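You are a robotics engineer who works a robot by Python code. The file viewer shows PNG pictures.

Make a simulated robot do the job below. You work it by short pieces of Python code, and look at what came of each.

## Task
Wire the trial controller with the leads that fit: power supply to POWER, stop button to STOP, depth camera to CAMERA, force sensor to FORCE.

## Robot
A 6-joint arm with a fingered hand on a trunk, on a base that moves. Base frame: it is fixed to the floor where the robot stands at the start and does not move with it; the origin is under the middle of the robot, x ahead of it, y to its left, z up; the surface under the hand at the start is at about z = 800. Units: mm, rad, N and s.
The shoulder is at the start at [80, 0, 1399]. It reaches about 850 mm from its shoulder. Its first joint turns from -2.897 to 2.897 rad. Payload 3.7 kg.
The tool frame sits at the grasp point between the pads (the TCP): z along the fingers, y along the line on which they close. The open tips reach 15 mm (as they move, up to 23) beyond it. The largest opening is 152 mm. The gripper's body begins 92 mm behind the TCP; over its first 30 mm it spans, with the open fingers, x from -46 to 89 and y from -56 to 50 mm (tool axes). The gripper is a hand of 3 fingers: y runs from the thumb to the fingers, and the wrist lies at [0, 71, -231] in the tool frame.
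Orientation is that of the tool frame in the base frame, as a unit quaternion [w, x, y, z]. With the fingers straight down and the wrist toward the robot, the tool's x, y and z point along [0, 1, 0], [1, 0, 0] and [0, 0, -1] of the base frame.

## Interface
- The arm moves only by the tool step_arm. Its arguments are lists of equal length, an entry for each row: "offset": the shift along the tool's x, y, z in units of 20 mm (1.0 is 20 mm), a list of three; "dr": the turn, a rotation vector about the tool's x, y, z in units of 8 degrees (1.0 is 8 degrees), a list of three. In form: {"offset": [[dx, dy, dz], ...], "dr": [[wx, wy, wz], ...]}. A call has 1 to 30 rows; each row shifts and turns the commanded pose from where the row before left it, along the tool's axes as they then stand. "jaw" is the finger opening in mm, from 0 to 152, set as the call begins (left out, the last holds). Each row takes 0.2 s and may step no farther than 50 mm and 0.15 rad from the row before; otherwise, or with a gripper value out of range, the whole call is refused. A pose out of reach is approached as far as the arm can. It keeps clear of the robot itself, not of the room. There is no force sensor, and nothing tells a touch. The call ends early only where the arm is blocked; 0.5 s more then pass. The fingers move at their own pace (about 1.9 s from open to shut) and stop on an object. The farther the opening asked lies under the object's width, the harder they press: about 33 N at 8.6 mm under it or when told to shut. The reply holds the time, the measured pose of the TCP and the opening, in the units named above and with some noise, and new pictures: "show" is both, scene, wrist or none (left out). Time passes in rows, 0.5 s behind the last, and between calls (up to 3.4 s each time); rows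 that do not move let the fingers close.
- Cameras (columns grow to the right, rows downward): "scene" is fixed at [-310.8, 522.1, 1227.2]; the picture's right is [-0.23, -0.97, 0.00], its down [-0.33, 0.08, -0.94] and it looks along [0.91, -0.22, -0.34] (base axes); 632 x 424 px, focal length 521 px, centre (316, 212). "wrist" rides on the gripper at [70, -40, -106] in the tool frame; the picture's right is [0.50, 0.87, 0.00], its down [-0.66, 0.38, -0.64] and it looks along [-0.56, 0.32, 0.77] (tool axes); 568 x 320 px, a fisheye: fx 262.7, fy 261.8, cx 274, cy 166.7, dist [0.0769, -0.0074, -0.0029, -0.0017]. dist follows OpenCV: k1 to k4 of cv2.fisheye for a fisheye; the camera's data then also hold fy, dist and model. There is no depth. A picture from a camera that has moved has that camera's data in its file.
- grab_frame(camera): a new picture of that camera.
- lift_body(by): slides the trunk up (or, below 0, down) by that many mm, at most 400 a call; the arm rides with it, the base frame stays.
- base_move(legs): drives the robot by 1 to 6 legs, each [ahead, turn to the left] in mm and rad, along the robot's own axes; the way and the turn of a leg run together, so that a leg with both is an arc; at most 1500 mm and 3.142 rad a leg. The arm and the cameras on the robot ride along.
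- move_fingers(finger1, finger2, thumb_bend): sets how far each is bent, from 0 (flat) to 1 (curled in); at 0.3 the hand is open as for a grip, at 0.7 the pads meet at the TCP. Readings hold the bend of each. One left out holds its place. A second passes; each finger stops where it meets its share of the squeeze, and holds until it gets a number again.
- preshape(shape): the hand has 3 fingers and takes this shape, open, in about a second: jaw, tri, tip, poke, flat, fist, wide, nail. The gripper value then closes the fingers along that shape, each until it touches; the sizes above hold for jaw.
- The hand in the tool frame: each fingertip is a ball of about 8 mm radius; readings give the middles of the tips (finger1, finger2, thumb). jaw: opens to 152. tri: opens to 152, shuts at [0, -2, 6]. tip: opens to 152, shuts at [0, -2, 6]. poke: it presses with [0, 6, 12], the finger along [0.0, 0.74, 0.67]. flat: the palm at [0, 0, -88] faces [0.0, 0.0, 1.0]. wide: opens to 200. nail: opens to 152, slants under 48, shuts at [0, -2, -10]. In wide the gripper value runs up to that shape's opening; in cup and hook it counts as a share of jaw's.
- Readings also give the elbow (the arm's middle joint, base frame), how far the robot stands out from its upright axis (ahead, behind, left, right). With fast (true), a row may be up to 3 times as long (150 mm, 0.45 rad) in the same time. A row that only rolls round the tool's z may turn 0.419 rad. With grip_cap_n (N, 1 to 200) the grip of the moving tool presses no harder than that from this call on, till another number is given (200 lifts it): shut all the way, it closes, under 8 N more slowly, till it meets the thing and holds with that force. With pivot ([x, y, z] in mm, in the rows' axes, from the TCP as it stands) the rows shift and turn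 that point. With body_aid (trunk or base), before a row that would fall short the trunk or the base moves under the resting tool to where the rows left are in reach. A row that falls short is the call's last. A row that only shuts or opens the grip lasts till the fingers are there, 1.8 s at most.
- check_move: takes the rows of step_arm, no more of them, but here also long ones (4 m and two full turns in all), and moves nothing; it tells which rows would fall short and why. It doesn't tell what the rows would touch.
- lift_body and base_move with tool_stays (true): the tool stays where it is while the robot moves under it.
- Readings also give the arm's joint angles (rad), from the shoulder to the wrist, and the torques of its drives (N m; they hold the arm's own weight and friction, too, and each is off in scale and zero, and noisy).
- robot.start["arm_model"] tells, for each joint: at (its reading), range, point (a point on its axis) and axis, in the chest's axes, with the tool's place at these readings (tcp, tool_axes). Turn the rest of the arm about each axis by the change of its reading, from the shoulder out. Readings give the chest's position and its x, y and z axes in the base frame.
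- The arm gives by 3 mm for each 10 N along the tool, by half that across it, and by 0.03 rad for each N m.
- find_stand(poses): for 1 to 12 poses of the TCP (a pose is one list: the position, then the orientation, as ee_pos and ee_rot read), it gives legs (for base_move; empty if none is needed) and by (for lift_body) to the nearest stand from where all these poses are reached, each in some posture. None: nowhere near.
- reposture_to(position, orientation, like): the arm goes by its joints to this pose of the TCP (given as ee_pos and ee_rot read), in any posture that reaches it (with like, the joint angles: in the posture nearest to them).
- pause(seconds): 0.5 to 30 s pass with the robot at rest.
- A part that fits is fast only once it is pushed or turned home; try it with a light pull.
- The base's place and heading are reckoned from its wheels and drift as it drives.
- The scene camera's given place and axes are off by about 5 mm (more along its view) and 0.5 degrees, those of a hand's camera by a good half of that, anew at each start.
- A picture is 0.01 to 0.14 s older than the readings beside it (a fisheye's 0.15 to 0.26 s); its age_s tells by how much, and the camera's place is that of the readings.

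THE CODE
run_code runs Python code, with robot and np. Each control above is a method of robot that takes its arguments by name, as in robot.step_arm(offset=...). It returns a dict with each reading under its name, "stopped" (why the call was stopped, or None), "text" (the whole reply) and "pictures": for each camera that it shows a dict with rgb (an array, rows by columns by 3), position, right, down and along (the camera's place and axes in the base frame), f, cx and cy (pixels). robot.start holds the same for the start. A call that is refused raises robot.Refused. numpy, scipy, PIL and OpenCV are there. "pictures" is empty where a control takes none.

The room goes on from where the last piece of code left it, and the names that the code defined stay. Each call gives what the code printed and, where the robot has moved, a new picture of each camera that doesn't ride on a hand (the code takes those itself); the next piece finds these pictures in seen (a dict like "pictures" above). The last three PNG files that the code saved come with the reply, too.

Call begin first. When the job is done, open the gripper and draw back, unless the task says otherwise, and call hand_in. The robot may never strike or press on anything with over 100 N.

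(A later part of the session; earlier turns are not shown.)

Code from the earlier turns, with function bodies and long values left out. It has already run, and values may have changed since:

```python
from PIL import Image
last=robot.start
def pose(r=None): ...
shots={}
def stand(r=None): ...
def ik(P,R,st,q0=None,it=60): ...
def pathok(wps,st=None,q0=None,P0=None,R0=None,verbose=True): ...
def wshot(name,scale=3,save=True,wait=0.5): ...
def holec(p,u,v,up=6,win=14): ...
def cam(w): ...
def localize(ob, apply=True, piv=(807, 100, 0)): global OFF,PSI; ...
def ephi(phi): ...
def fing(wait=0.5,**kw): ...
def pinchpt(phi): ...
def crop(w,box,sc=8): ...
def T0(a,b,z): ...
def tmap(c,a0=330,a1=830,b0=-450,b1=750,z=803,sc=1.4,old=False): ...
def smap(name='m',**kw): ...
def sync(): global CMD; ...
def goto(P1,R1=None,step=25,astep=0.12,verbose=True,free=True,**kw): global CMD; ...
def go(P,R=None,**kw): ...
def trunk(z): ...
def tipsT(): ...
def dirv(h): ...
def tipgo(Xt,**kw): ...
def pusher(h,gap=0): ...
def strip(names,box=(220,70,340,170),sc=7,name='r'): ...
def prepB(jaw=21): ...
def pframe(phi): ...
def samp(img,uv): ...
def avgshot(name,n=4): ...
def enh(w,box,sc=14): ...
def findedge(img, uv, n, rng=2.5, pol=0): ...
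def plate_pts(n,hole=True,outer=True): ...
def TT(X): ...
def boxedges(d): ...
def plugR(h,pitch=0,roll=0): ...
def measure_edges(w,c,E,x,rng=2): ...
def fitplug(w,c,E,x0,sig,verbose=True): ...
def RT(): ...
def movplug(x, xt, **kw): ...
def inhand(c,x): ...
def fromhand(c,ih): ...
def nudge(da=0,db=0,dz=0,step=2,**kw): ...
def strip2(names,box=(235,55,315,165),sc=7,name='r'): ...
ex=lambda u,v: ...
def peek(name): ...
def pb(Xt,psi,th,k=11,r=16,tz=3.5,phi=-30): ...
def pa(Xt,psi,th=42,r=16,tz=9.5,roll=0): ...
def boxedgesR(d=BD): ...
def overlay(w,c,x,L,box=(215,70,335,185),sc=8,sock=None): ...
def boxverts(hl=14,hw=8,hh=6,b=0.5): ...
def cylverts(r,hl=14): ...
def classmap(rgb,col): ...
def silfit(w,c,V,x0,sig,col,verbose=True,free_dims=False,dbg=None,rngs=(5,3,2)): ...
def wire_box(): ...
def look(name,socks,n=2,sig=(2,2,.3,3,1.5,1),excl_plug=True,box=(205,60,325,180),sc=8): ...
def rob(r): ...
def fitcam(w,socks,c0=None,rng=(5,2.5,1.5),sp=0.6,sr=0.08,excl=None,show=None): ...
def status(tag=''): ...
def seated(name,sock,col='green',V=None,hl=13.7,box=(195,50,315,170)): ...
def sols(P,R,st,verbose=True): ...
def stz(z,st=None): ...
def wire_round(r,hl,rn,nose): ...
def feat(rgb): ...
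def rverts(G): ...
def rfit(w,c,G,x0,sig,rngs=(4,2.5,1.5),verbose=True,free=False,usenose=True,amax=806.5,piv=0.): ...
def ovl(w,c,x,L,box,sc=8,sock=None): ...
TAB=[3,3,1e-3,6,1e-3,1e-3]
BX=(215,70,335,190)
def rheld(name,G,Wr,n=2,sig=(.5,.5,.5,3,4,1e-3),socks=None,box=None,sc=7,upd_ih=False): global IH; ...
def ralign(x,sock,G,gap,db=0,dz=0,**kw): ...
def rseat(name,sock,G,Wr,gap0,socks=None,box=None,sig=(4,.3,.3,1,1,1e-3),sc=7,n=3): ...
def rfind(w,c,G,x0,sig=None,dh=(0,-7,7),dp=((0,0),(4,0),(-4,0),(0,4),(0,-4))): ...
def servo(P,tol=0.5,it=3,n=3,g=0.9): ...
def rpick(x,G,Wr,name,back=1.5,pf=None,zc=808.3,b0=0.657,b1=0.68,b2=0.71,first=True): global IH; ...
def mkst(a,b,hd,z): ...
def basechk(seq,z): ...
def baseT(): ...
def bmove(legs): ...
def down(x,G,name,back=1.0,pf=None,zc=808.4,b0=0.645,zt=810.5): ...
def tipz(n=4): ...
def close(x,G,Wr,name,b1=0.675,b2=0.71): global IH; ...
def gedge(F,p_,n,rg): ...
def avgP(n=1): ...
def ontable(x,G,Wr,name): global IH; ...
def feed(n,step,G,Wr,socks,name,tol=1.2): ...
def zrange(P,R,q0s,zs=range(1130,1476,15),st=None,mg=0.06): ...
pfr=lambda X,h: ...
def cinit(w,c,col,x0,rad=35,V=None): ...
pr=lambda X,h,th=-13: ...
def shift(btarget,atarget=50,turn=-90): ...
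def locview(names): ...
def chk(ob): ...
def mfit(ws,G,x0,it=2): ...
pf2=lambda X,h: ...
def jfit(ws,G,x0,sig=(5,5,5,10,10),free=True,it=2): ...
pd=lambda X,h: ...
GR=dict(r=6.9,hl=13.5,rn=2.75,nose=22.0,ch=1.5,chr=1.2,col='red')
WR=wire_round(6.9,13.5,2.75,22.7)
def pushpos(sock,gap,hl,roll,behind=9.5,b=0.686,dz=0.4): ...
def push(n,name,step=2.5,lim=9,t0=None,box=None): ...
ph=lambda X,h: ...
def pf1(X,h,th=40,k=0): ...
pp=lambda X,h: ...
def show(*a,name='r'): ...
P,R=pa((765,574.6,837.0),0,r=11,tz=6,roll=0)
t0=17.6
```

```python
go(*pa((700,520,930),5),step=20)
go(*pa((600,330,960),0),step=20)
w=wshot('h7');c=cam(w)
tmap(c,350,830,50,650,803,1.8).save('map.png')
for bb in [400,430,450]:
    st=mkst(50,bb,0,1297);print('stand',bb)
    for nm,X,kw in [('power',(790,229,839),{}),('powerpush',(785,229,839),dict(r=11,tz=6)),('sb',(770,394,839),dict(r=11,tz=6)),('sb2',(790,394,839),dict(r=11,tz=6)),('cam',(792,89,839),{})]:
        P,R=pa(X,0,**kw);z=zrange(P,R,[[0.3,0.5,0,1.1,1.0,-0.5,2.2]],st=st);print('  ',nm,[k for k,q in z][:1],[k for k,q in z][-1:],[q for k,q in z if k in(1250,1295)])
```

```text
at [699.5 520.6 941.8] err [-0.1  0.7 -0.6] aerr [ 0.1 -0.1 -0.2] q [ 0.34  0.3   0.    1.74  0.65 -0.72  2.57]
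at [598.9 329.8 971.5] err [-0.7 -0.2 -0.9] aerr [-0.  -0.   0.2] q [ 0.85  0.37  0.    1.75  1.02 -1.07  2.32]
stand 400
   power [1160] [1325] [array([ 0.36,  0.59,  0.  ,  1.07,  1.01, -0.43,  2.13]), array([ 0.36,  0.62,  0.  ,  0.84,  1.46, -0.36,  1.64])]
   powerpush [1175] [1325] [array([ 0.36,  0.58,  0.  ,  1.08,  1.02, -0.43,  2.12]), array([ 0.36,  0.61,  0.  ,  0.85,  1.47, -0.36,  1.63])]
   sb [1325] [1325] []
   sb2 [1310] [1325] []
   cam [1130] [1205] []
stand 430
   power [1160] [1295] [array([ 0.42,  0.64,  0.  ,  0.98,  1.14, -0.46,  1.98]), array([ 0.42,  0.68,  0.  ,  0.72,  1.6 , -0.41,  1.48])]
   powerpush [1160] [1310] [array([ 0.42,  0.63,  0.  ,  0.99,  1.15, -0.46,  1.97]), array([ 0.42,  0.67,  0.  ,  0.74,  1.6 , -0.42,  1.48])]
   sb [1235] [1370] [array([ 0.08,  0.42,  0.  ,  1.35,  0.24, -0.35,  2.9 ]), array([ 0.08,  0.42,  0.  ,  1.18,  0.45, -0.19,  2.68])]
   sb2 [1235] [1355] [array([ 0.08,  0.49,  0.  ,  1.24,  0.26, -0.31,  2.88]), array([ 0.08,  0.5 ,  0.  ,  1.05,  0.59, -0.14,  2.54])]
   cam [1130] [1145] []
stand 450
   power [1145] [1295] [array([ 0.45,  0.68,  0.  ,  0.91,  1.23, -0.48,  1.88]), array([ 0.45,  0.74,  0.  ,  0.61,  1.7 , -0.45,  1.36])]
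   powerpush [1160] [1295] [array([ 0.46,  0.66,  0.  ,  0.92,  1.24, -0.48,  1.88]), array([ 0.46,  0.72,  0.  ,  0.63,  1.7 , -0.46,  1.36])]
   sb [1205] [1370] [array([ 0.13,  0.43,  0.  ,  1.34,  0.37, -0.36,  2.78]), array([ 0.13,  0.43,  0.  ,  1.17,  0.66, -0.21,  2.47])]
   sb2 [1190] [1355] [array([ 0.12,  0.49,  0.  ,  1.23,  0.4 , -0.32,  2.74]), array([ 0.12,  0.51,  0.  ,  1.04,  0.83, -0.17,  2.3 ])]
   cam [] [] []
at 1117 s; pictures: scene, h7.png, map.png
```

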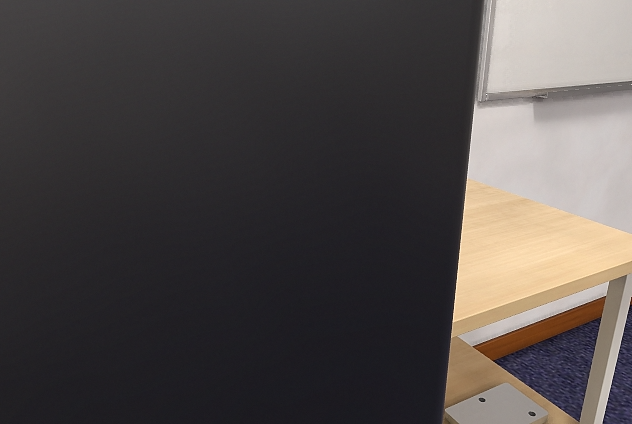

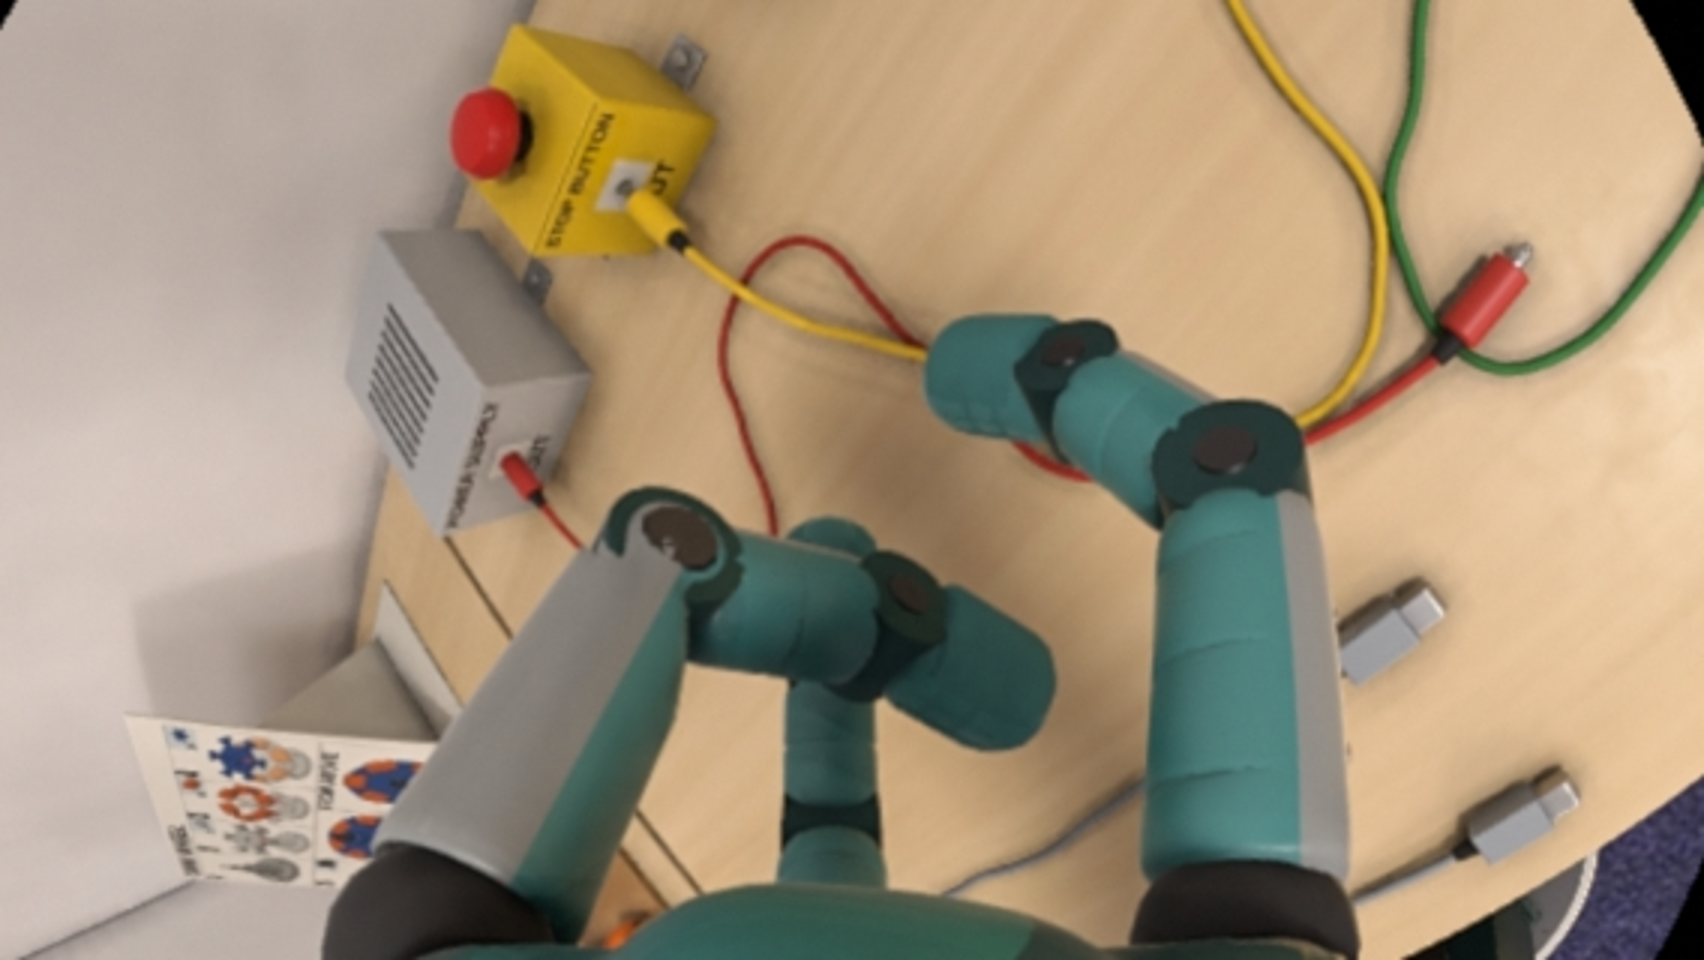

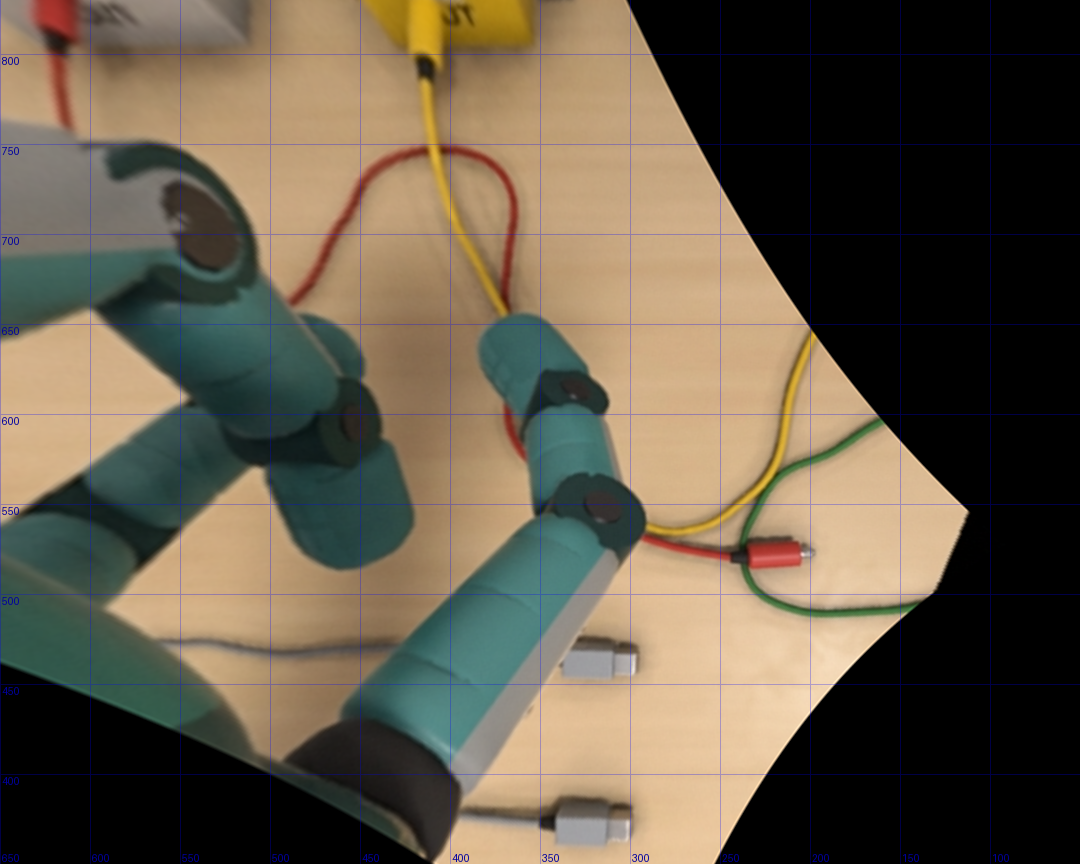

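```python
QL=[[0.3,0.5,0,1.1,1.0,-0.5,2.2],[0.1,0.5,0,1.1,0.4,-0.2,2.6]];QR=[[-0.3,0.5,0,1.1,-1.0,-0.5,-2.2],[-0.1,0.5,0,1.1,-0.4,-0.2,-2.6],[-0.7,0.4,0,1.3,-1.3,-1.8,-1.7]]
def rep(nm,P,R,Q,st,zs=(1250,1295)):
    z=zrange(P,R,Q,st=st);print('  ',nm,[k for k,q in z][:1],[k for k,q in z][-1:],[q for k,q in z if k in zs])
for bb in [130,150,170]:
    st=mkst(50,bb,0,1297);print('stand',bb)
    rep('r2',*pa((522,221,809),-87),QR,st)
    rep('power',*pa((790,229,839),0),QR,st)
    rep('power-10',*pa((790,229,839),0,roll=-10),QR,st)
    rep('sb',*pa((790,394,839),0,r=11,tz=6),QR,st)
    rep('cam',*pa((792,89,839),0),QL,st)
    rep('cam0',*pa((700,89,839),0),QL,st)
    rep('gr1',*pa((465,322,809),-90),QR,st)
```

```text
stand 130
   r2 [] [] []
   power [1190] [1340] [array([-0.22,  0.52,  0.  ,  1.2 , -0.64, -0.36, -2.5 ]), array([-0.22,  0.53,  0.  ,  1.01, -1.09, -0.24, -2.03])]
   power-10 [1175] [1340] [array([-0.26,  0.54,  0.  ,  1.16, -0.83, -0.39, -2.48]), array([-0.26,  0.56,  0.  ,  0.96, -1.29, -0.3 , -2.  ])]
   sb [1130] [1250] [array([-0.53,  0.8 ,  0.  ,  0.65, -1.5 , -0.52, -1.58])]
   cam [1220] [1355] [array([ 0.09,  0.49,  0.  ,  1.24,  0.29, -0.32,  2.86]), array([ 0.09,  0.5 ,  0.  ,  1.06,  0.6 , -0.16,  2.53])]
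   cam0 [1235] [1430] [array([ 0.11,  0.21,  0.  ,  1.69,  0.24, -0.48,  2.91]), array([ 0.11,  0.2 ,  0.  ,  1.54,  0.36, -0.32,  2.79])]
   gr1 [] [] []
stand 150
   r2 [] [] []
   power [1190] [1355] [array([-0.17,  0.5 ,  0.  ,  1.23, -0.53, -0.35, -2.62]), array([-0.17,  0.51,  0.  ,  1.04, -0.95, -0.21, -2.18])]
   power-10 [1190] [1340] [array([-0.22,  0.52,  0.  ,  1.19, -0.73, -0.37, -2.59]), array([-0.22,  0.54,  0.  ,  0.99, -1.19, -0.26, -2.1 ])]
   sb [1130] [1265] [array([-0.49,  0.74,  0.  ,  0.78, -1.38, -0.5 , -1.71])]
   cam [1190] [1355] [array([ 0.13,  0.5 ,  0.  ,  1.23,  0.42, -0.33,  2.72]), array([ 0.13,  0.51,  0.  ,  1.04,  0.82, -0.18,  2.31])]
   cam0 [1235] [1445] [array([ 0.17,  0.22,  0.  ,  1.68,  0.35, -0.49,  2.8 ]), array([ 0.17,  0.21,  0.  ,  1.53,  0.51, -0.34,  2.63])]
   gr1 [] [] []
stand 170
   r2 [] [] []
   power [1190] [1355] [array([-0.13,  0.49,  0.  ,  1.24, -0.4 , -0.33, -2.74]), array([-0.13,  0.5 ,  0.  ,  1.06, -0.78, -0.18, -2.35])]
   power-10 [1190] [1340] [array([-0.18,  0.51,  0.  ,  1.22, -0.62, -0.35, -2.7 ]), array([-0.18,  0.52,  0.  ,  1.02, -1.07, -0.23, -2.23])]
   sb [1145] [1280] [array([-0.46,  0.69,  0.  ,  0.87, -1.28, -0.48, -1.82])]
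   cam [1190] [1340] [array([ 0.18,  0.51,  0.  ,  1.21,  0.54, -0.34,  2.6 ]), array([ 0.18,  0.52,  0.  ,  1.02,  0.99, -0.21,  2.14])]
   cam0 [1235] [1430] [array([ 0.22,  0.23,  0.  ,  1.66,  0.46, -0.51,  2.7 ]), array([ 0.22,  0.22,  0.  ,  1.51,  0.64, -0.37,  2.5 ])]
   gr1 [] [] []
at 1117 s; pictures: none, as the robot has not moved
```

```python
go(*pa((560,400,985),55),step=20)
b=baseT();print(b)
basechk([tuple(b),(10,b[1],0),(10,b[1],-45),(10,b[1],-90),(10,400,-90),(10,170,-90),(10,170,-45),(10,170,0),(50,170,0)],stand()[3])
```

```text
at [559.2 398.8 996.8] err [-0.5 -0.9 -0.6] aerr [0.3 0.1 0. ] q [ 0.92  0.71  0.    1.24  1.55 -1.9   1.92]
[ 51.75 629.3    0.36]
(10, np.float64(629.2977212570875), 0) [ 0.85  0.81  0.    1.03  1.5  -1.84  1.82] worst 0.1 margin 0.1 elbow [ 268.  425. 1084.] 1059
(10, np.float64(629.2977212570875), -45) [-0.04  0.72  0.    1.21  1.49 -1.74  1.92] worst 0.1 margin 0.17 elbow [ 251.  403. 1061.] 1061
(10, np.float64(629.2977212570875), -90) [-0.93  0.83  0.    0.99  1.45 -1.63  1.82] worst 0.0 margin 0.26 elbow [ 230.  385. 1090.] 1061
(10, 400, -90) [-1.36  0.51  0.    1.6   1.24 -1.31  2.19] worst 0.0 margin 0.37 elbow [ 204.  279. 1015.] 1015
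(10, 170, -90) [-1.88  0.55  0.    1.54  0.87 -0.9   2.41] worst 0.0 margin 0.59 elbow [ 207.  154. 1022.] 1010
(10, 170, -45) [-1.08  0.38  0.    1.82  0.82 -0.99  2.51] worst 0.0 margin 0.49 elbow [220. 161. 992.] 992
(10, 170, 0) [-0.17  0.29  0.    1.97  0.91 -1.11  2.49] worst 0.0 margin 0.48 elbow [221. 192. 979.] 979
(50, 170, 0) [-0.19  0.2   0.    2.12  0.87 -1.13  2.54] worst 0.0 margin 0.44 elbow [229. 189. 967.] 967
at 1119 s; pictures: scene
```

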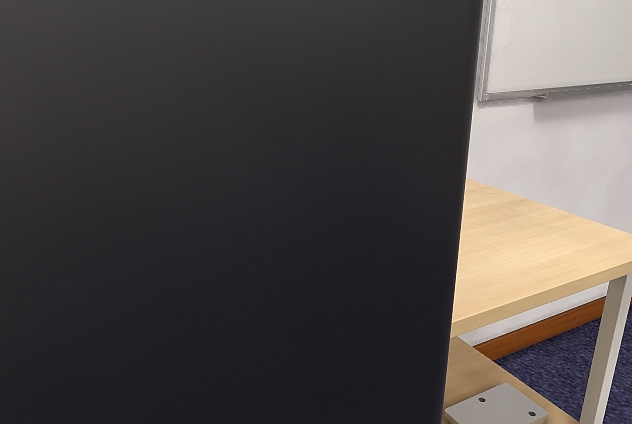

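```python
go(*pa((560,400,985),46),step=20)
shift(172,atarget=48,turn=-90)
print(baseT())
```

```text
at [559.2 398.9 997.2] err [-0.5 -0.8 -0.2] aerr [ 0.1  0.1 -0.1] q [ 0.93  0.61  0.    1.43  1.51 -1.77  2.02]
stopped None base [  4.7 628.4 -88.2] tcp [565.9 414.3 998.2] q [-0.94  0.7   0.    1.25  1.38 -1.49  1.97] trunk 1294.6
stopped None base [ 27.2 166.2 -88.3] tcp [569.1 412.  998.6] q [-1.95  0.51  0.    1.61  0.6  -0.8   2.64] trunk 1296.4
stopped None base [ 26.9 167.4   0.7] tcp [572.7 407.2 996.5] q [-0.24  0.26  0.    2.04  0.67 -1.01  2.66] trunk 1296.4
stopped None base [ 47.7 166.4   1. ] tcp [573.2 407.2 996.5] q [-0.26  0.21  0.    2.12  0.65 -1.03  2.69] trunk 1295.3
[ 47.74 166.36   1.05]
at 1159 s; pictures: scene
```

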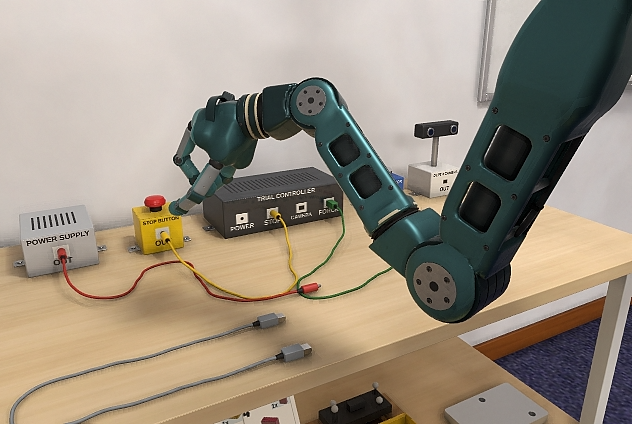

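```python
fing(finger1=0.55,finger2=0.55,wait=0)
go(*pa((680,190,930),25),step=20)
go(*pa((700,170,885),20),step=20);avgshot('L0',3)
go(*pa((700,50,885),10),step=20);avgshot('L1',3)
locview(['L0','L1'])
```

```text
bend [0.55, 0.55, 1.0] tips [[32.2, 17.3, 6.0], [-33.1, 17.5, 6.6], [0.0, 29.5, -41.1]] r [36.55 37.44 29.5 ]
at [679.9 188.1 943. ] err [ 0.3 -1.7  0.6] aerr [0.1 0.1 0.4] q [ 0.2   0.28  0.    1.78  0.86 -0.87  2.4 ]
at [700.  168.1 897.3] err [ 0.4 -1.8 -0.1] aerr [ 0.  -0.1 -0. ] q [ 0.2   0.27  0.    1.61  0.91 -0.69  2.28]
at [700.9  48.6 898.3] err [ 1.3 -1.3  0.9] aerr [ 0.1 -0.   0.1] q [ 0.41  0.32  0.    1.53  0.97 -0.7   2.22]
at 1167 s; pictures: scene, r.png
```

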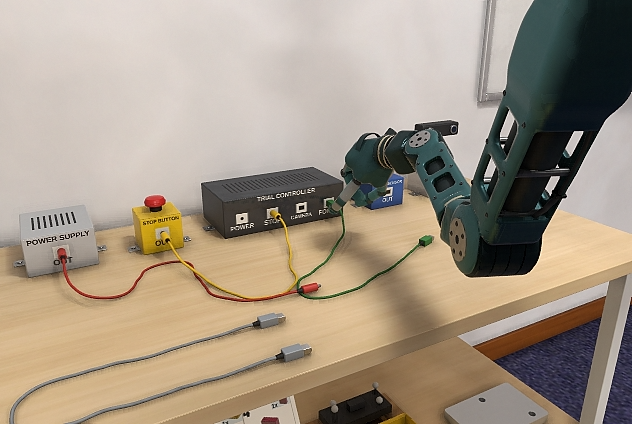

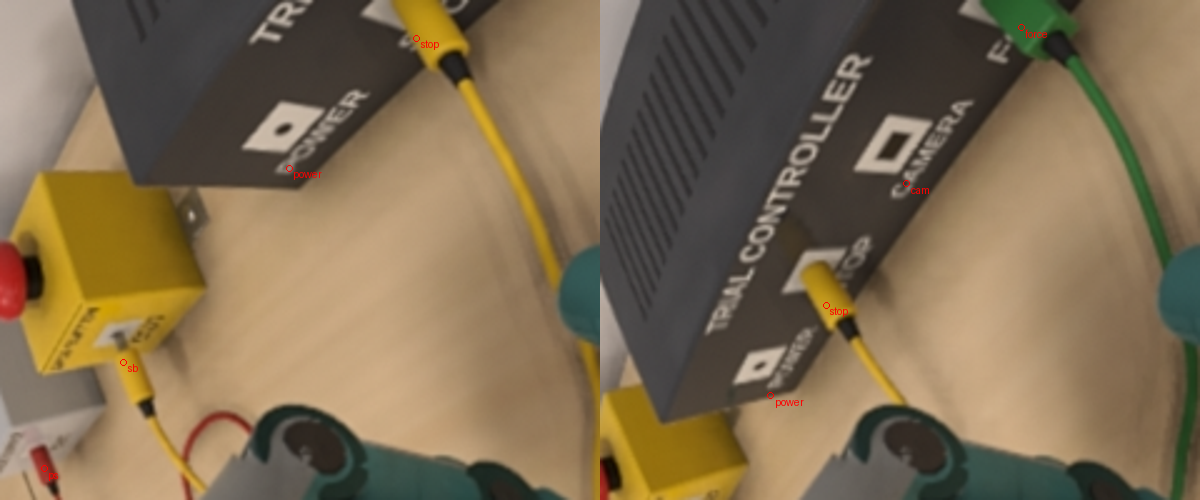

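```python
ob=[]
for k,n,u,v in [('L0','power',212.7,50.7),('L1','cam',217.5,58),('L1','power',163.5,146)]:
    h=holec(shots[k],u,v);print(h);ob.append((k,n,*h))
ob.append(('L0','sb',147.2,134))
chk(ob);s=localize(ob);sync();chk(ob);print(baseT())
locview(['L0','L1'])
```

```text
(np.float64(213.01595092024536), np.float64(51.18338445807771))
(np.float64(216.904099642538), np.float64(58.00279267202859))
(np.float64(163.45116772823778), np.float64(145.9315286624204))
L0 power [  0.04 -20.01  17.65]
L1 cam [ -0.02 -16.42  17.31]
L1 power [  0.04 -30.35  17.57]
L0 sb [  0.1  -34.9   16.51]
drift [15.39 -1.56  0.04] view [-0.19 -0.03  0.09  0.02 -0.03  0.02  0.32 -0.04  0.07 -0.    0.09 -0.03] res [-0.04  0.2  -0.18 -0.19  0.44  0.21 -0.17 -1.09]
L0 power [ 0.04  0.1  -0.41]
L1 cam [-0.02  0.06  0.81]
L1 power [ 0.04 -0.45  1.21]
L0 sb [ 0.1   2.65 -1.51]
[ 33.3  172.36   1.01]
at 1167 s; pictures: r.png
```

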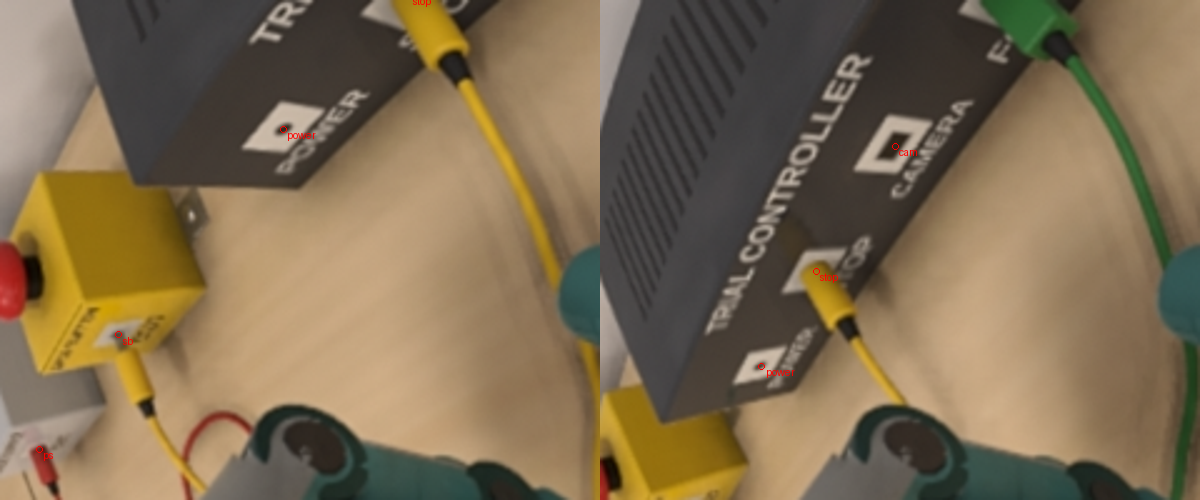

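```python
go(*pa((620,60,960),25),step=20)
bmove([[15,0]])
ps_=lambda X,h:pa(X,h,th=-13,tz=6)
for z in [1400,1430,1460]:
    print(z);pathok([pa((600,100,960),50,th=20),ps_((540,200,940),93),ps_((522,221,811),93),ps_((670,255,830),145),ps_((670,255,811),145),ps_((465,322,900),90),ps_((465,322,811),90),ps_((560,60,811),195)],st=stz(z),q0=ik(*pose(),stz(z),last['joint angles'])[0])
```

```text
at [619.3  59.6 973.1] err [-0.4 -0.2  0.7] aerr [ 0.  -0.2 -0.1] q [ 0.58  0.32  0.    1.84  1.11 -1.19  2.29]
stopped None base [ 47.8 173.    0.8] tcp [618.   59.9 970.3] q [ 0.6   0.28  0.    1.89  1.12 -1.21  2.29] trunk 1295.5
1400
  q [ 0.46  0.4   0.    1.55  1.   -1.56  2.02] worst 0.0 margin 0.45 jump 0.06 elbow [ 278.  103. 1100.] min 1074
  q [-0.03  0.39  0.    1.64  0.52 -1.99  1.79] worst 0.0 margin 0.02 jump 0.06 elbow [ 291.  181. 1098.] min 1074
  q [-0.08  0.3   0.    1.3   0.47 -1.57  1.62] worst 0.0 margin 0.02 jump 0.06 elbow [ 261.  188. 1084.] min 1074
  q [-0.12  0.83  0.    0.45  0.31 -1.57  0.7 ] worst 27.9 margin 0.02 jump 0.26 elbow [ 402.  213. 1196.] min 1074
  q [-0.12  0.8   0.    0.45  0.31 -1.52  0.68] worst 35.0 margin 0.02 jump 0.26 elbow [ 395.  212. 1188.] min 1074
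  q [-0.37  1.02  0.    0.03  0.47 -1.32  1.84] worst 106.6 margin 0.0 jump 0.26 elbow [ 415.  291. 1252.] min 1074
  q [-0.37  0.87  0.    0.03  0.52 -1.06  1.7 ] worst 106.6 margin 0.0 jump 0.26 elbow [ 391.  281. 1207.] min 1074
  q [ 0.26  0.92  0.    0.03 -0.23 -1.47 -0.44] worst 106.6 margin 0.0 jump 0.26 elbow [ 413.  102. 1223.] min 1074
1430
  q [ 0.46  0.39  0.    1.46  1.   -1.5   1.93] worst 0.0 margin 0.51 jump 0.05 elbow [ 274.  105. 1127.] min 1103
  q [-0.03  0.37  0.    1.57  0.5  -1.9   1.73] worst 0.0 margin 0.11 jump 0.05 elbow [ 284.  181. 1124.] min 1103
  q [-0.08  0.32  0.    1.16  0.47 -1.46  1.57] worst 0.0 margin 0.11 jump 0.07 elbow [ 267.  188. 1116.] min 1103
  q [-0.12  0.97  0.    0.03  0.32 -1.28  0.6 ] worst 39.1 margin 0.0 jump 0.29 elbow [ 426.  216. 1265.] min 1103
  q [-0.12  0.94  0.    0.03  0.32 -1.23  0.59] worst 47.1 margin 0.0 jump 0.29 elbow [ 421.  216. 1256.] min 1103
  q [-0.38  0.21  0.    1.66  0.43 -1.66  2.05] worst 47.1 margin 0.0 jump 0.3 elbow [ 224.  214. 1103.] min 1103
  q [-0.38  0.21  0.    1.31  0.44 -1.35  1.9 ] worst 47.1 margin 0.0 jump 0.3 elbow [ 225.  215. 1103.] min 1102
  q [ 0.27  0.56  0.    0.74 -0.23 -1.72 -0.5 ] worst 47.1 margin 0.0 jump 0.3 elbow [ 332.  122. 1159.] min 1102
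1460
  q [ 0.46  0.38  0.    1.36  1.01 -1.44  1.84] worst 0.0 margin 0.57 jump 0.06 elbow [ 271.  106. 1156.] min 1134
  q [-0.03  0.35  0.    1.48  0.49 -1.8   1.68] worst 0.0 margin 0.2 jump 0.06 elbow [ 279.  181. 1152.] min 1134
  q [-0.08  0.35  0.    0.98  0.48 -1.34  1.5 ] worst 0.0 margin 0.2 jump 0.09 elbow [ 278.  189. 1152.] min 1134
  q [-0.12  0.92  0.    0.03  0.32 -1.2   0.58] worst 51.9 margin 0.0 jump 0.27 elbow [ 418.  215. 1281.] min 1134
  q [-0.13  0.89  0.    0.03  0.33 -1.15  0.57] worst 60.6 margin 0.0 jump 0.27 elbow [ 413.  215. 1273.] min 1134
  q [-0.38  0.2   0.    1.56  0.43 -1.56  2.  ] worst 60.6 margin 0.0 jump 0.28 elbow [ 221.  213. 1132.] min 1132
  q [-0.38  0.23  0.    1.16  0.46 -1.24  1.85] worst 60.6 margin 0.0 jump 0.28 elbow [ 233.  218. 1136.] min 1132
  q [ 0.27  0.74  0.    0.24 -0.23 -1.4  -0.42] worst 60.6 margin 0.0 jump 0.28 elbow [ 376.  111. 1232.] min 1132
at 1169 s; pictures: scene
```

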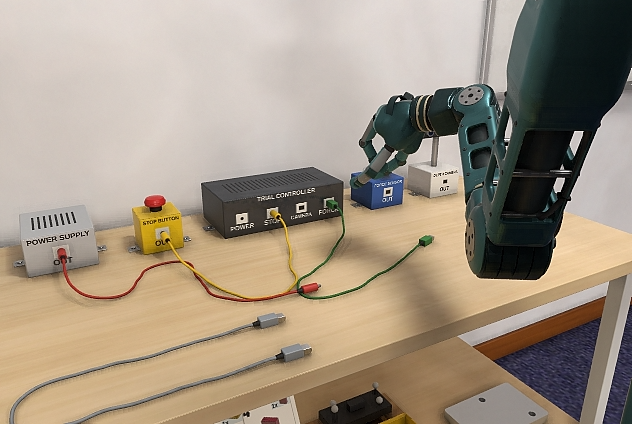

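```python
Q0=[[0,0.4,0,1.2,0.4,-1.6,1.5],[0,0.4,0,1.2,0.2,-1.6,0.5],[0.2,0.5,0,1.0,-0.2,-1.7,-0.4]]
st=stand()
for nm,X,h in [('r2',(522,221,811),93),('r2up',(522,221,870),93),('r2p',(610,272,811),140),('r2p',(610,272,840),140),('r2p',(590,265,811),140),('gr1',(465,322,811),90),('gr1p',(560,60,811),195),('gr1p',(540,60,840),195),('gr1p',(470,100,811),195)]:
    rep(nm+str(X),*ps_(X,h),Q0,st,zs=(1400,))
rep('AR r2',*pa((610,272,809),-40),QR,st);rep('AR gr1',*pa((540,60,809),10),QL,st);rep('AR gr1',*pa((470,100,809),10),QL,st)
```

```text
r2(522, 221, 811) [1295] [1475] [array([-0.08,  0.3 ,  0.  ,  1.3 ,  0.47, -1.57,  1.62])]
   r2up(522, 221, 870) [1355] [1475] [array([-0.08,  0.3 ,  0.  ,  1.52,  0.48, -1.77,  1.73])]
   r2p(610, 272, 811) [1325] [1385] []
   r2p(610, 272, 840) [1355] [1415] [array([-0.17,  0.68,  0.  ,  0.74,  0.36, -1.73,  0.89])]
   r2p(590, 265, 811) [1340] [1415] [array([-0.17,  0.62,  0.  ,  0.75,  0.36, -1.68,  0.86])]
   gr1(465, 322, 811) [1265] [1475] [array([-0.38,  0.2 ,  0.  ,  1.44,  0.44, -1.46,  1.95])]
   gr1p(560, 60, 811) [1385] [1430] [array([ 0.27,  0.51,  0.  ,  0.95, -0.24, -1.87, -0.54])]
   gr1p(540, 60, 840) [1430] [1475] []
   gr1p(470, 100, 811) [1445] [1475] []
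   AR r2 [1220] [1385] [array([-0.61,  0.3 ,  0.  ,  1.45, -1.38, -1.35, -1.79]), array([-0.61,  0.3 ,  0.  ,  1.27, -1.43, -1.32, -1.61])]
   AR gr1 [1250] [1475] [array([ 0.64, -0.12,  0.  ,  1.97,  1.14, -0.9 ,  2.06]), array([ 0.64, -0.12,  0.  ,  1.8 ,  1.28, -0.84,  1.85])]
   AR gr1 [1250] [1475] [array([ 0.69, -0.36,  0.  ,  2.16,  1.2 , -0.92,  1.99]), array([ 0.69, -0.36,  0.  ,  2.  ,  1.33, -0.87,  1.78])]
at 1169 s; pictures: none, as the robot has not moved
```

```python
trunk(1385)
wps=[pa((600,100,940),50,th=20),ps_((535,205,880),88),ps_((522,221,850),93)]
pathok(wps+[ps_((522,221,811),93),ps_((540,235,835),105),ps_((595,268,835),140),ps_((595,268,811),140)])
fing(finger1=0.58,finger2=0.58,wait=0)
for P,R in wps: go(P,R,step=20)
w=avgshot('b0',3);c=cam(w)
x=cinit(w,c,'red',[522,221,807.7,-87,0,0]);x=rfind(w,c,GR,x)
Image.fromarray(w['rgb']).resize((1136,640),Image.BICUBIC).save('full.png')
tmap(c,420,680,100,360,803,3).save('map.png')
w['ov']=ovl(w,c,x,WR,BX,7);w['pl']=enh(w,BX,7);show(('b0','pl'),('b0','ov'))
```

```text
trunk 1384.3 None elbow [ 215.  120. 1058.]
  q [ 0.46  0.41  0.    1.52  0.99 -1.54  2.01] worst 0.0 margin 0.46 jump 0.06 elbow [ 277.  102. 1085.] min 1060
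  q [-0.04  0.35  0.    1.54  0.48 -1.81  1.8 ] worst 0.0 margin 0.19 jump 0.06 elbow [ 276.  183. 1076.] min 1060
  q [-0.08  0.31  0.    1.49  0.48 -1.75  1.72] worst 0.0 margin 0.19 jump 0.06 elbow [ 261.  188. 1069.] min 1060
  q [-0.08  0.3   0.    1.35  0.47 -1.62  1.65] worst 0.0 margin 0.19 jump 0.08 elbow [ 260.  188. 1069.] min 1060
  q [-0.11  0.37  0.    1.34  0.48 -1.75  1.51] worst 0.0 margin 0.19 jump 0.08 elbow [ 280.  194. 1079.] min 1060
  q [-0.17  0.61  0.    0.93  0.37 -1.83  0.92] worst 0.0 margin 0.18 jump 0.08 elbow [ 345.  215. 1124.] min 1060
  q [-0.17  0.63  0.    0.78  0.36 -1.72  0.88] worst 0.0 margin 0.18 jump 0.08 elbow [ 352.  217. 1130.] min 1060
bend [0.57, 0.57, 1.0] tips [[29.6, 17.2, 6.1], [-28.6, 17.2, 6.2], [0.0, 30.1, -39.7]] r [34.23 33.37 30.1 ]
at [601.3 103.  953.3] err [-1.5 -0.2  1.6] aerr [-0.   0.1  0.1] q [ 0.46  0.4   0.    1.53  1.   -1.55  2.01]
at [536.5 214.2 884.2] err [1.1 0.1 0.2] aerr [-0.1 -0.1  0. ] q [-0.04  0.35  0.    1.55  0.48 -1.82  1.8 ]
at [518.9 229.9 853.9] err [-2.7 -0.3 -0.1] aerr [0.1 0.1 0. ] q [-0.08  0.3   0.    1.5   0.48 -1.76  1.72]
rfit [523.39 221.02 807.7  -85.11  -0.     0.  ] n 66 11 mad 0.17 
score 70
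at 1177 s; pictures: scene, full.png, map.png, r.png
```

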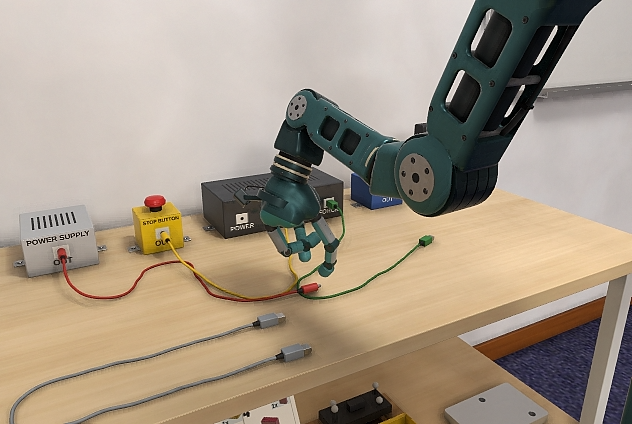

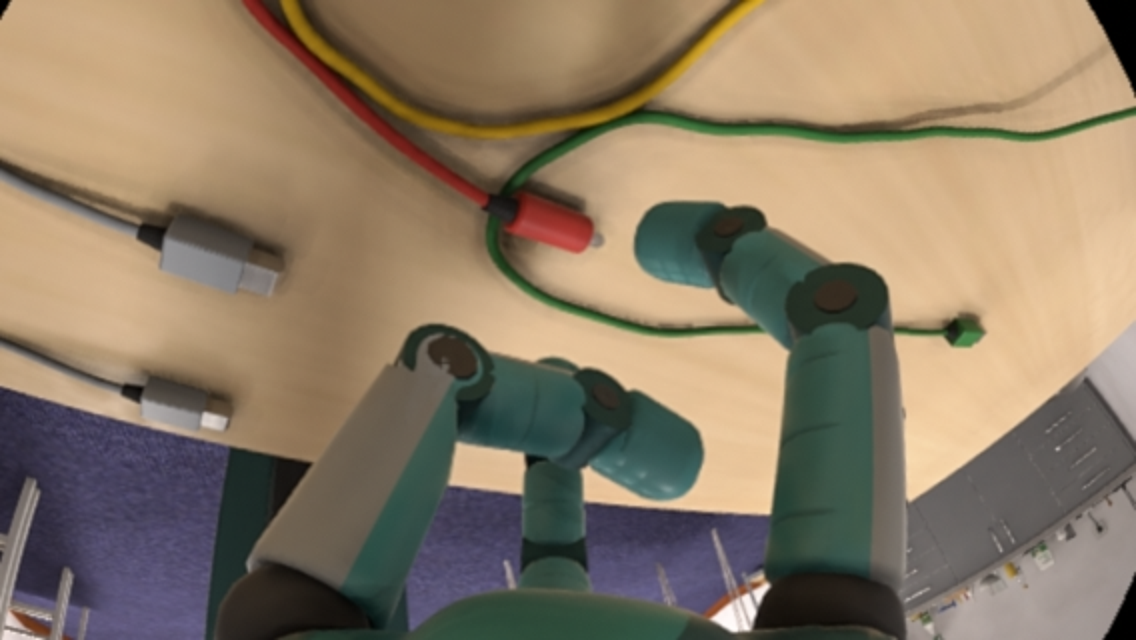

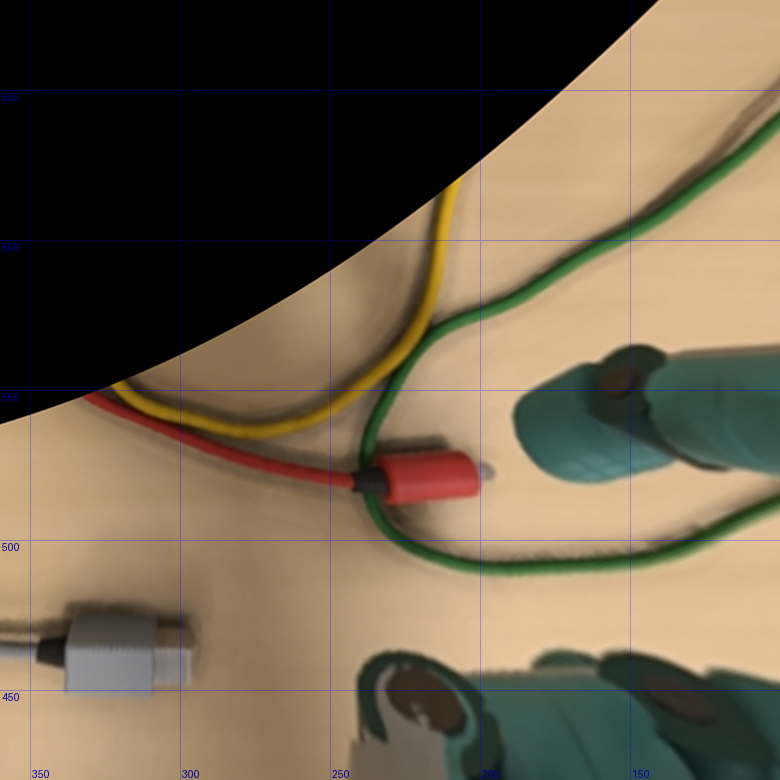

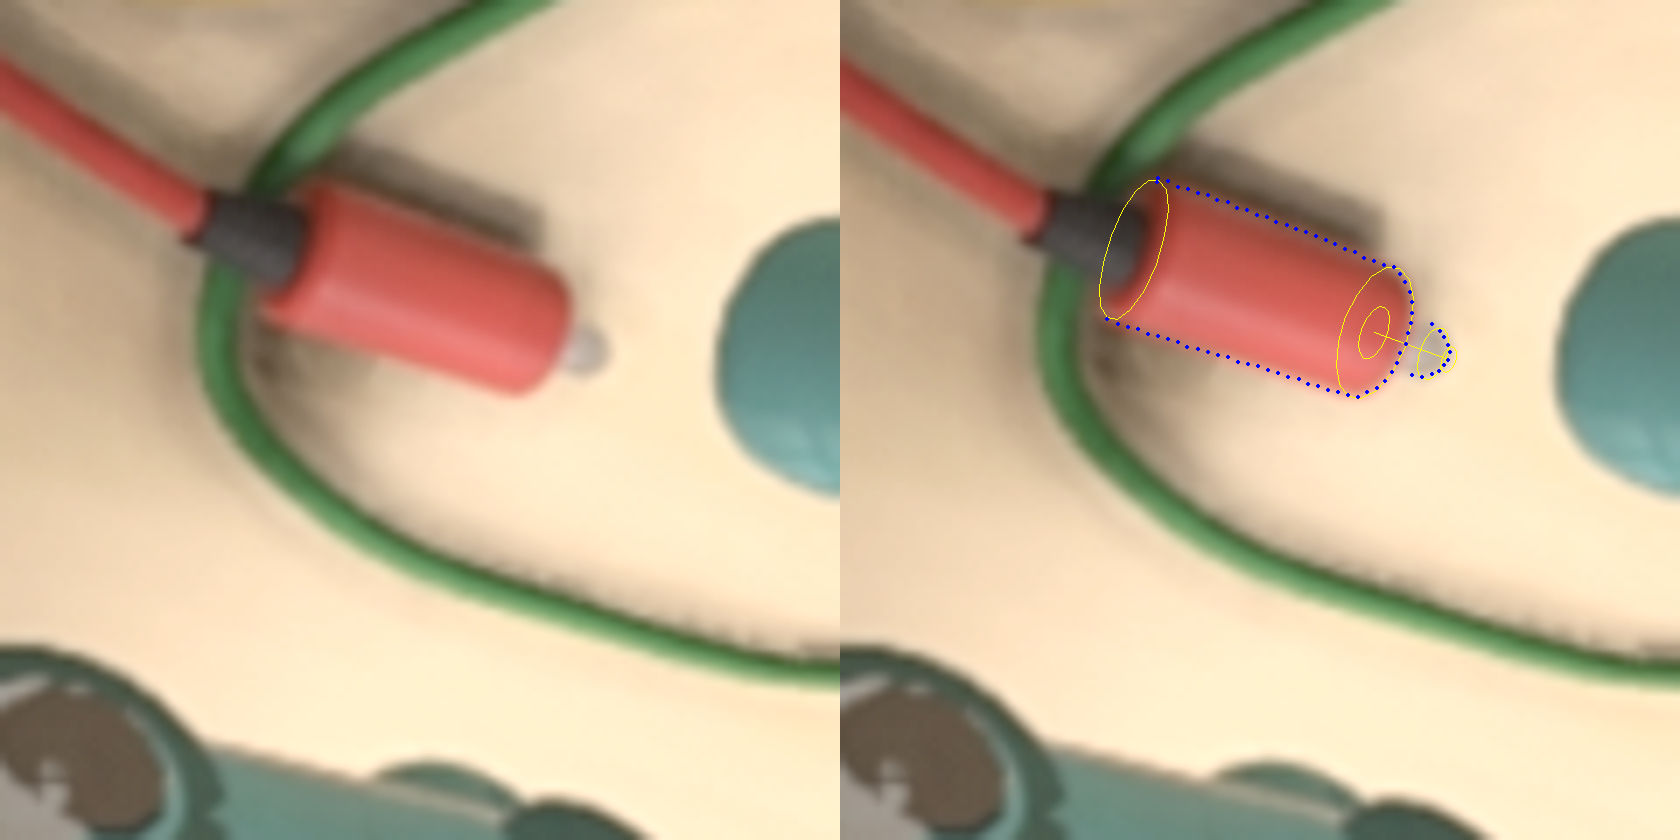

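```python
fing(finger1=0.635,finger2=0.635,wait=0)
C=x[:3]+1.0*dirv(x[3]);h=x[3]+180
go(*ps_((C[0],C[1],820),h),step=6)
w=avgshot('b1',2);c=cam(w);x=rfit(w,c,GR,x,TAB,rngs=(3,2,1.5))
C=x[:3]+1.0*dirv(x[3]);print(servo(ps_((C[0],C[1],819),h)[0],it=2,tol=.7))
fing(finger1=0.645,finger2=0.645,wait=0)
nudge(dz=-7.2,step=3);status()
w=avgshot('b2',2);w['pl']=enh(w,BX,7);w['ov']=ovl(w,cam(w),x,WR,BX,7);show(('b2','pl'),('b2','ov'))
```

```text
bend [0.63, 0.63, 1.0] tips [[18.2, 11.1, 6.3], [-19.3, 11.4, 6.2], [0.0, 30.1, -39.7]] r [21.32 22.42 30.1 ]
at [522.7 229.7 823.5] err [ 0.   0.5 -0.5] aerr [ 0.   0.3 -0.1] q [-0.08  0.3   0.    1.38  0.48 -1.67  1.64]
rfit [524.04 222.7  807.7  -83.67  -0.     0.  ] n 61 5 mad 0.11 
[0.85 1.18 0.25]
bend [0.64, 0.64, 1.0] tips [[17.2, 9.8, 6.4], [-17.1, 10.1, 5.6], [0.0, 30.7, -40.0]] r [19.8  19.86 30.7 ]
 tcp [525.4 231.8 815.8] cmd [524.1 231.3 816.3] tips [543.4 222.3 811.7 509.2 219.3 812.6] tq [-0.77, 13.65, 1.36, 7.24, 0.34, -0.06, -0.02]
at 1185 s; pictures: scene, r.png
```

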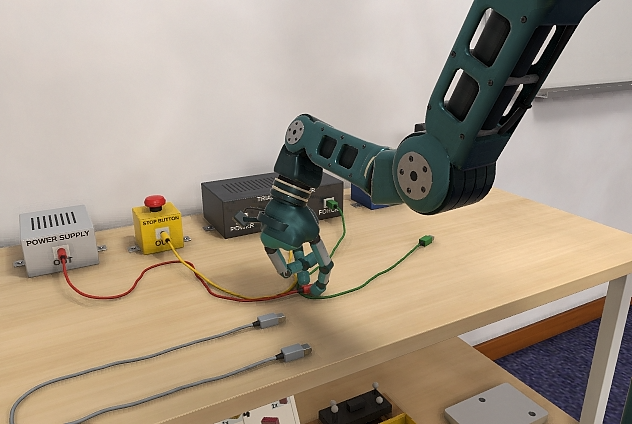

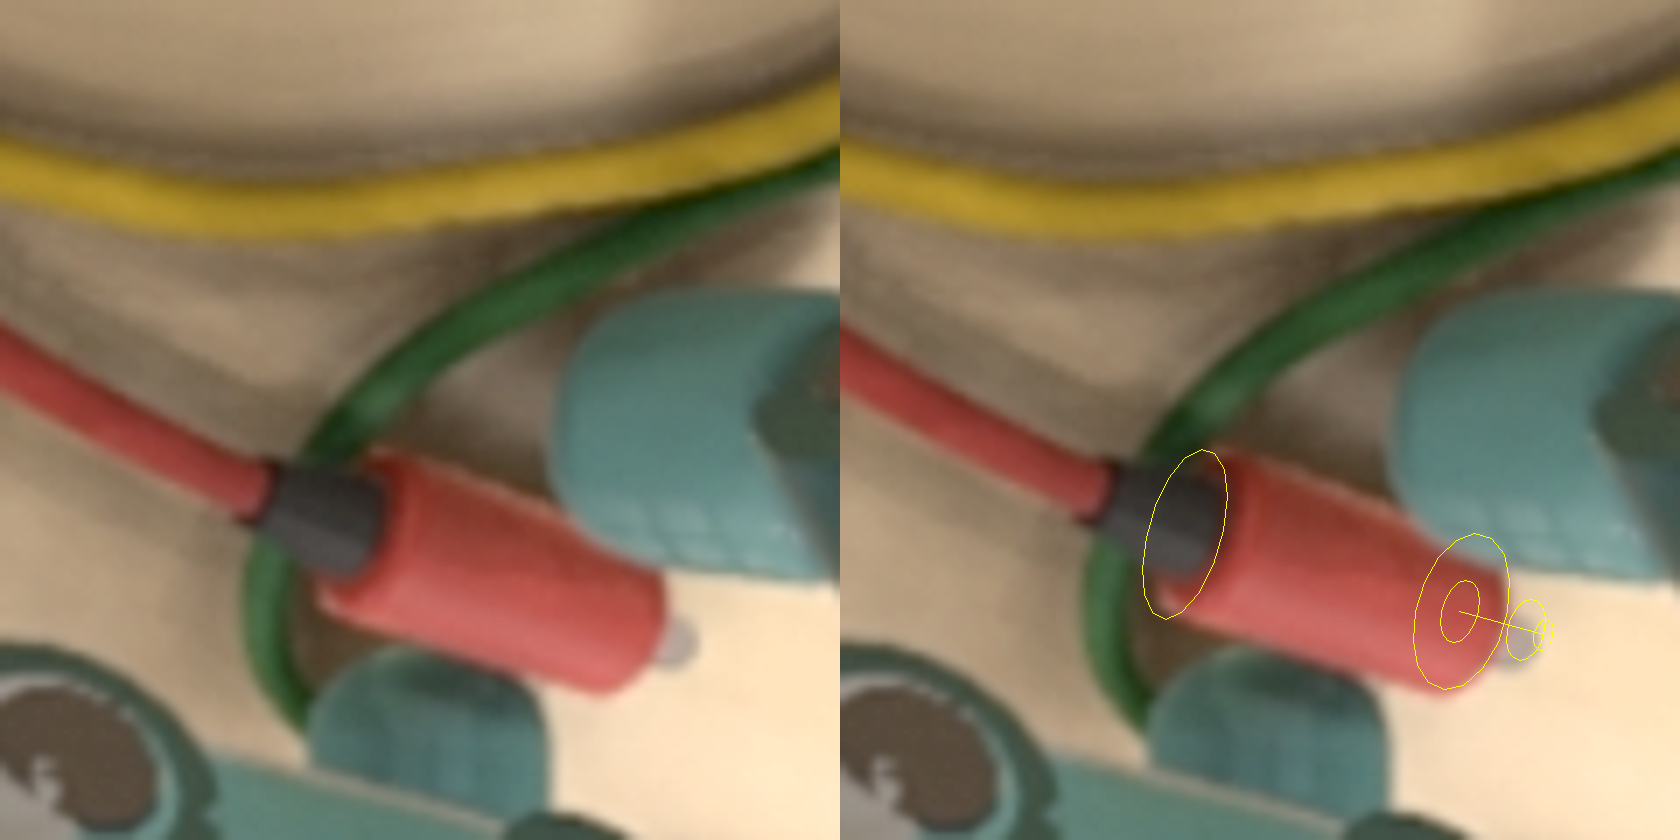

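```python
nudge(da=-1.5,dz=-0.5);status()
fing(finger1=0.68,finger2=0.68,wait=0)
nudge(dz=16,step=5)
w=avgshot('b3',1);w['pl']=enh(w,BX,7)
L,teal,Y=classmap(w['rgb'],'red');print('red px',(L[150:190,255:310]>0.13).sum())
go(*ps_((560,240,832),118),step=12,verbose=False,free=False)
go(*ps_((600,265,830),142),step=12,verbose=False,free=False)
w=avgshot('b4',1);w['pl']=enh(w,BX,7);status()
nudge(dz=-12,step=4);status()
nudge(dz=811.8-tipsT()[:2,2].mean(),step=3);status()
fing(finger1=0.6,finger2=0.6,wait=0)
nudge(dz=35,step=8)
w=avgshot('b5',2);c=cam(w);w['pl']=enh(w,BX,7)
show(('b3','pl'),('b4','pl'))
tmap(c,460,720,130,400,803,3).save('map.png')
```

```text
tcp [521.9 230.5 815.5] cmd [522.6 231.3 815.8] tips [540.  221.  811.4 505.8 218.1 812.3] tq [-0.67, 14.23, 1.52, 7.12, 0.37, -0.09, 0.0]
bend [0.67, 0.67, 1.0] tips [[12.2, 7.2, 7.2], [-12.2, 7.5, 7.9], [-0.2, 29.7, -40.5]] r [14.17 14.32 29.7 ]
red px 447
 tcp [591.9 270.7 834.5] cmd [592.8 270.6 834. ] tips [606.2 274.9 829.1 591.2 256.8 829.6] tq [-0.6, 18.03, 1.17, 6.44, 0.35, -0.25, -0.02]
 tcp [592.4 271.7 823.6] cmd [592.8 270.6 822. ] tips [606.7 275.9 818.2 591.6 257.8 818.7] tq [-0.57, 18.11, 1.22, 7.28, 0.27, -0.32, -0.05]
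 tcp [591.2 271.4 815.8] cmd [592.8 270.6 815.4] tips [605.5 275.6 810.4 590.4 257.5 810.9] tq [-0.61, 17.95, 1.73, 6.78, 0.29, -0.28, -0.02]
bend [0.6, 0.59, 1.0] tips [[24.0, 14.2, 7.2], [-24.5, 13.3, 6.0], [0.6, 30.5, -41.2]] r [27.89 27.88 30.51]
at 1196 s; pictures: scene, r.png, map.png
```

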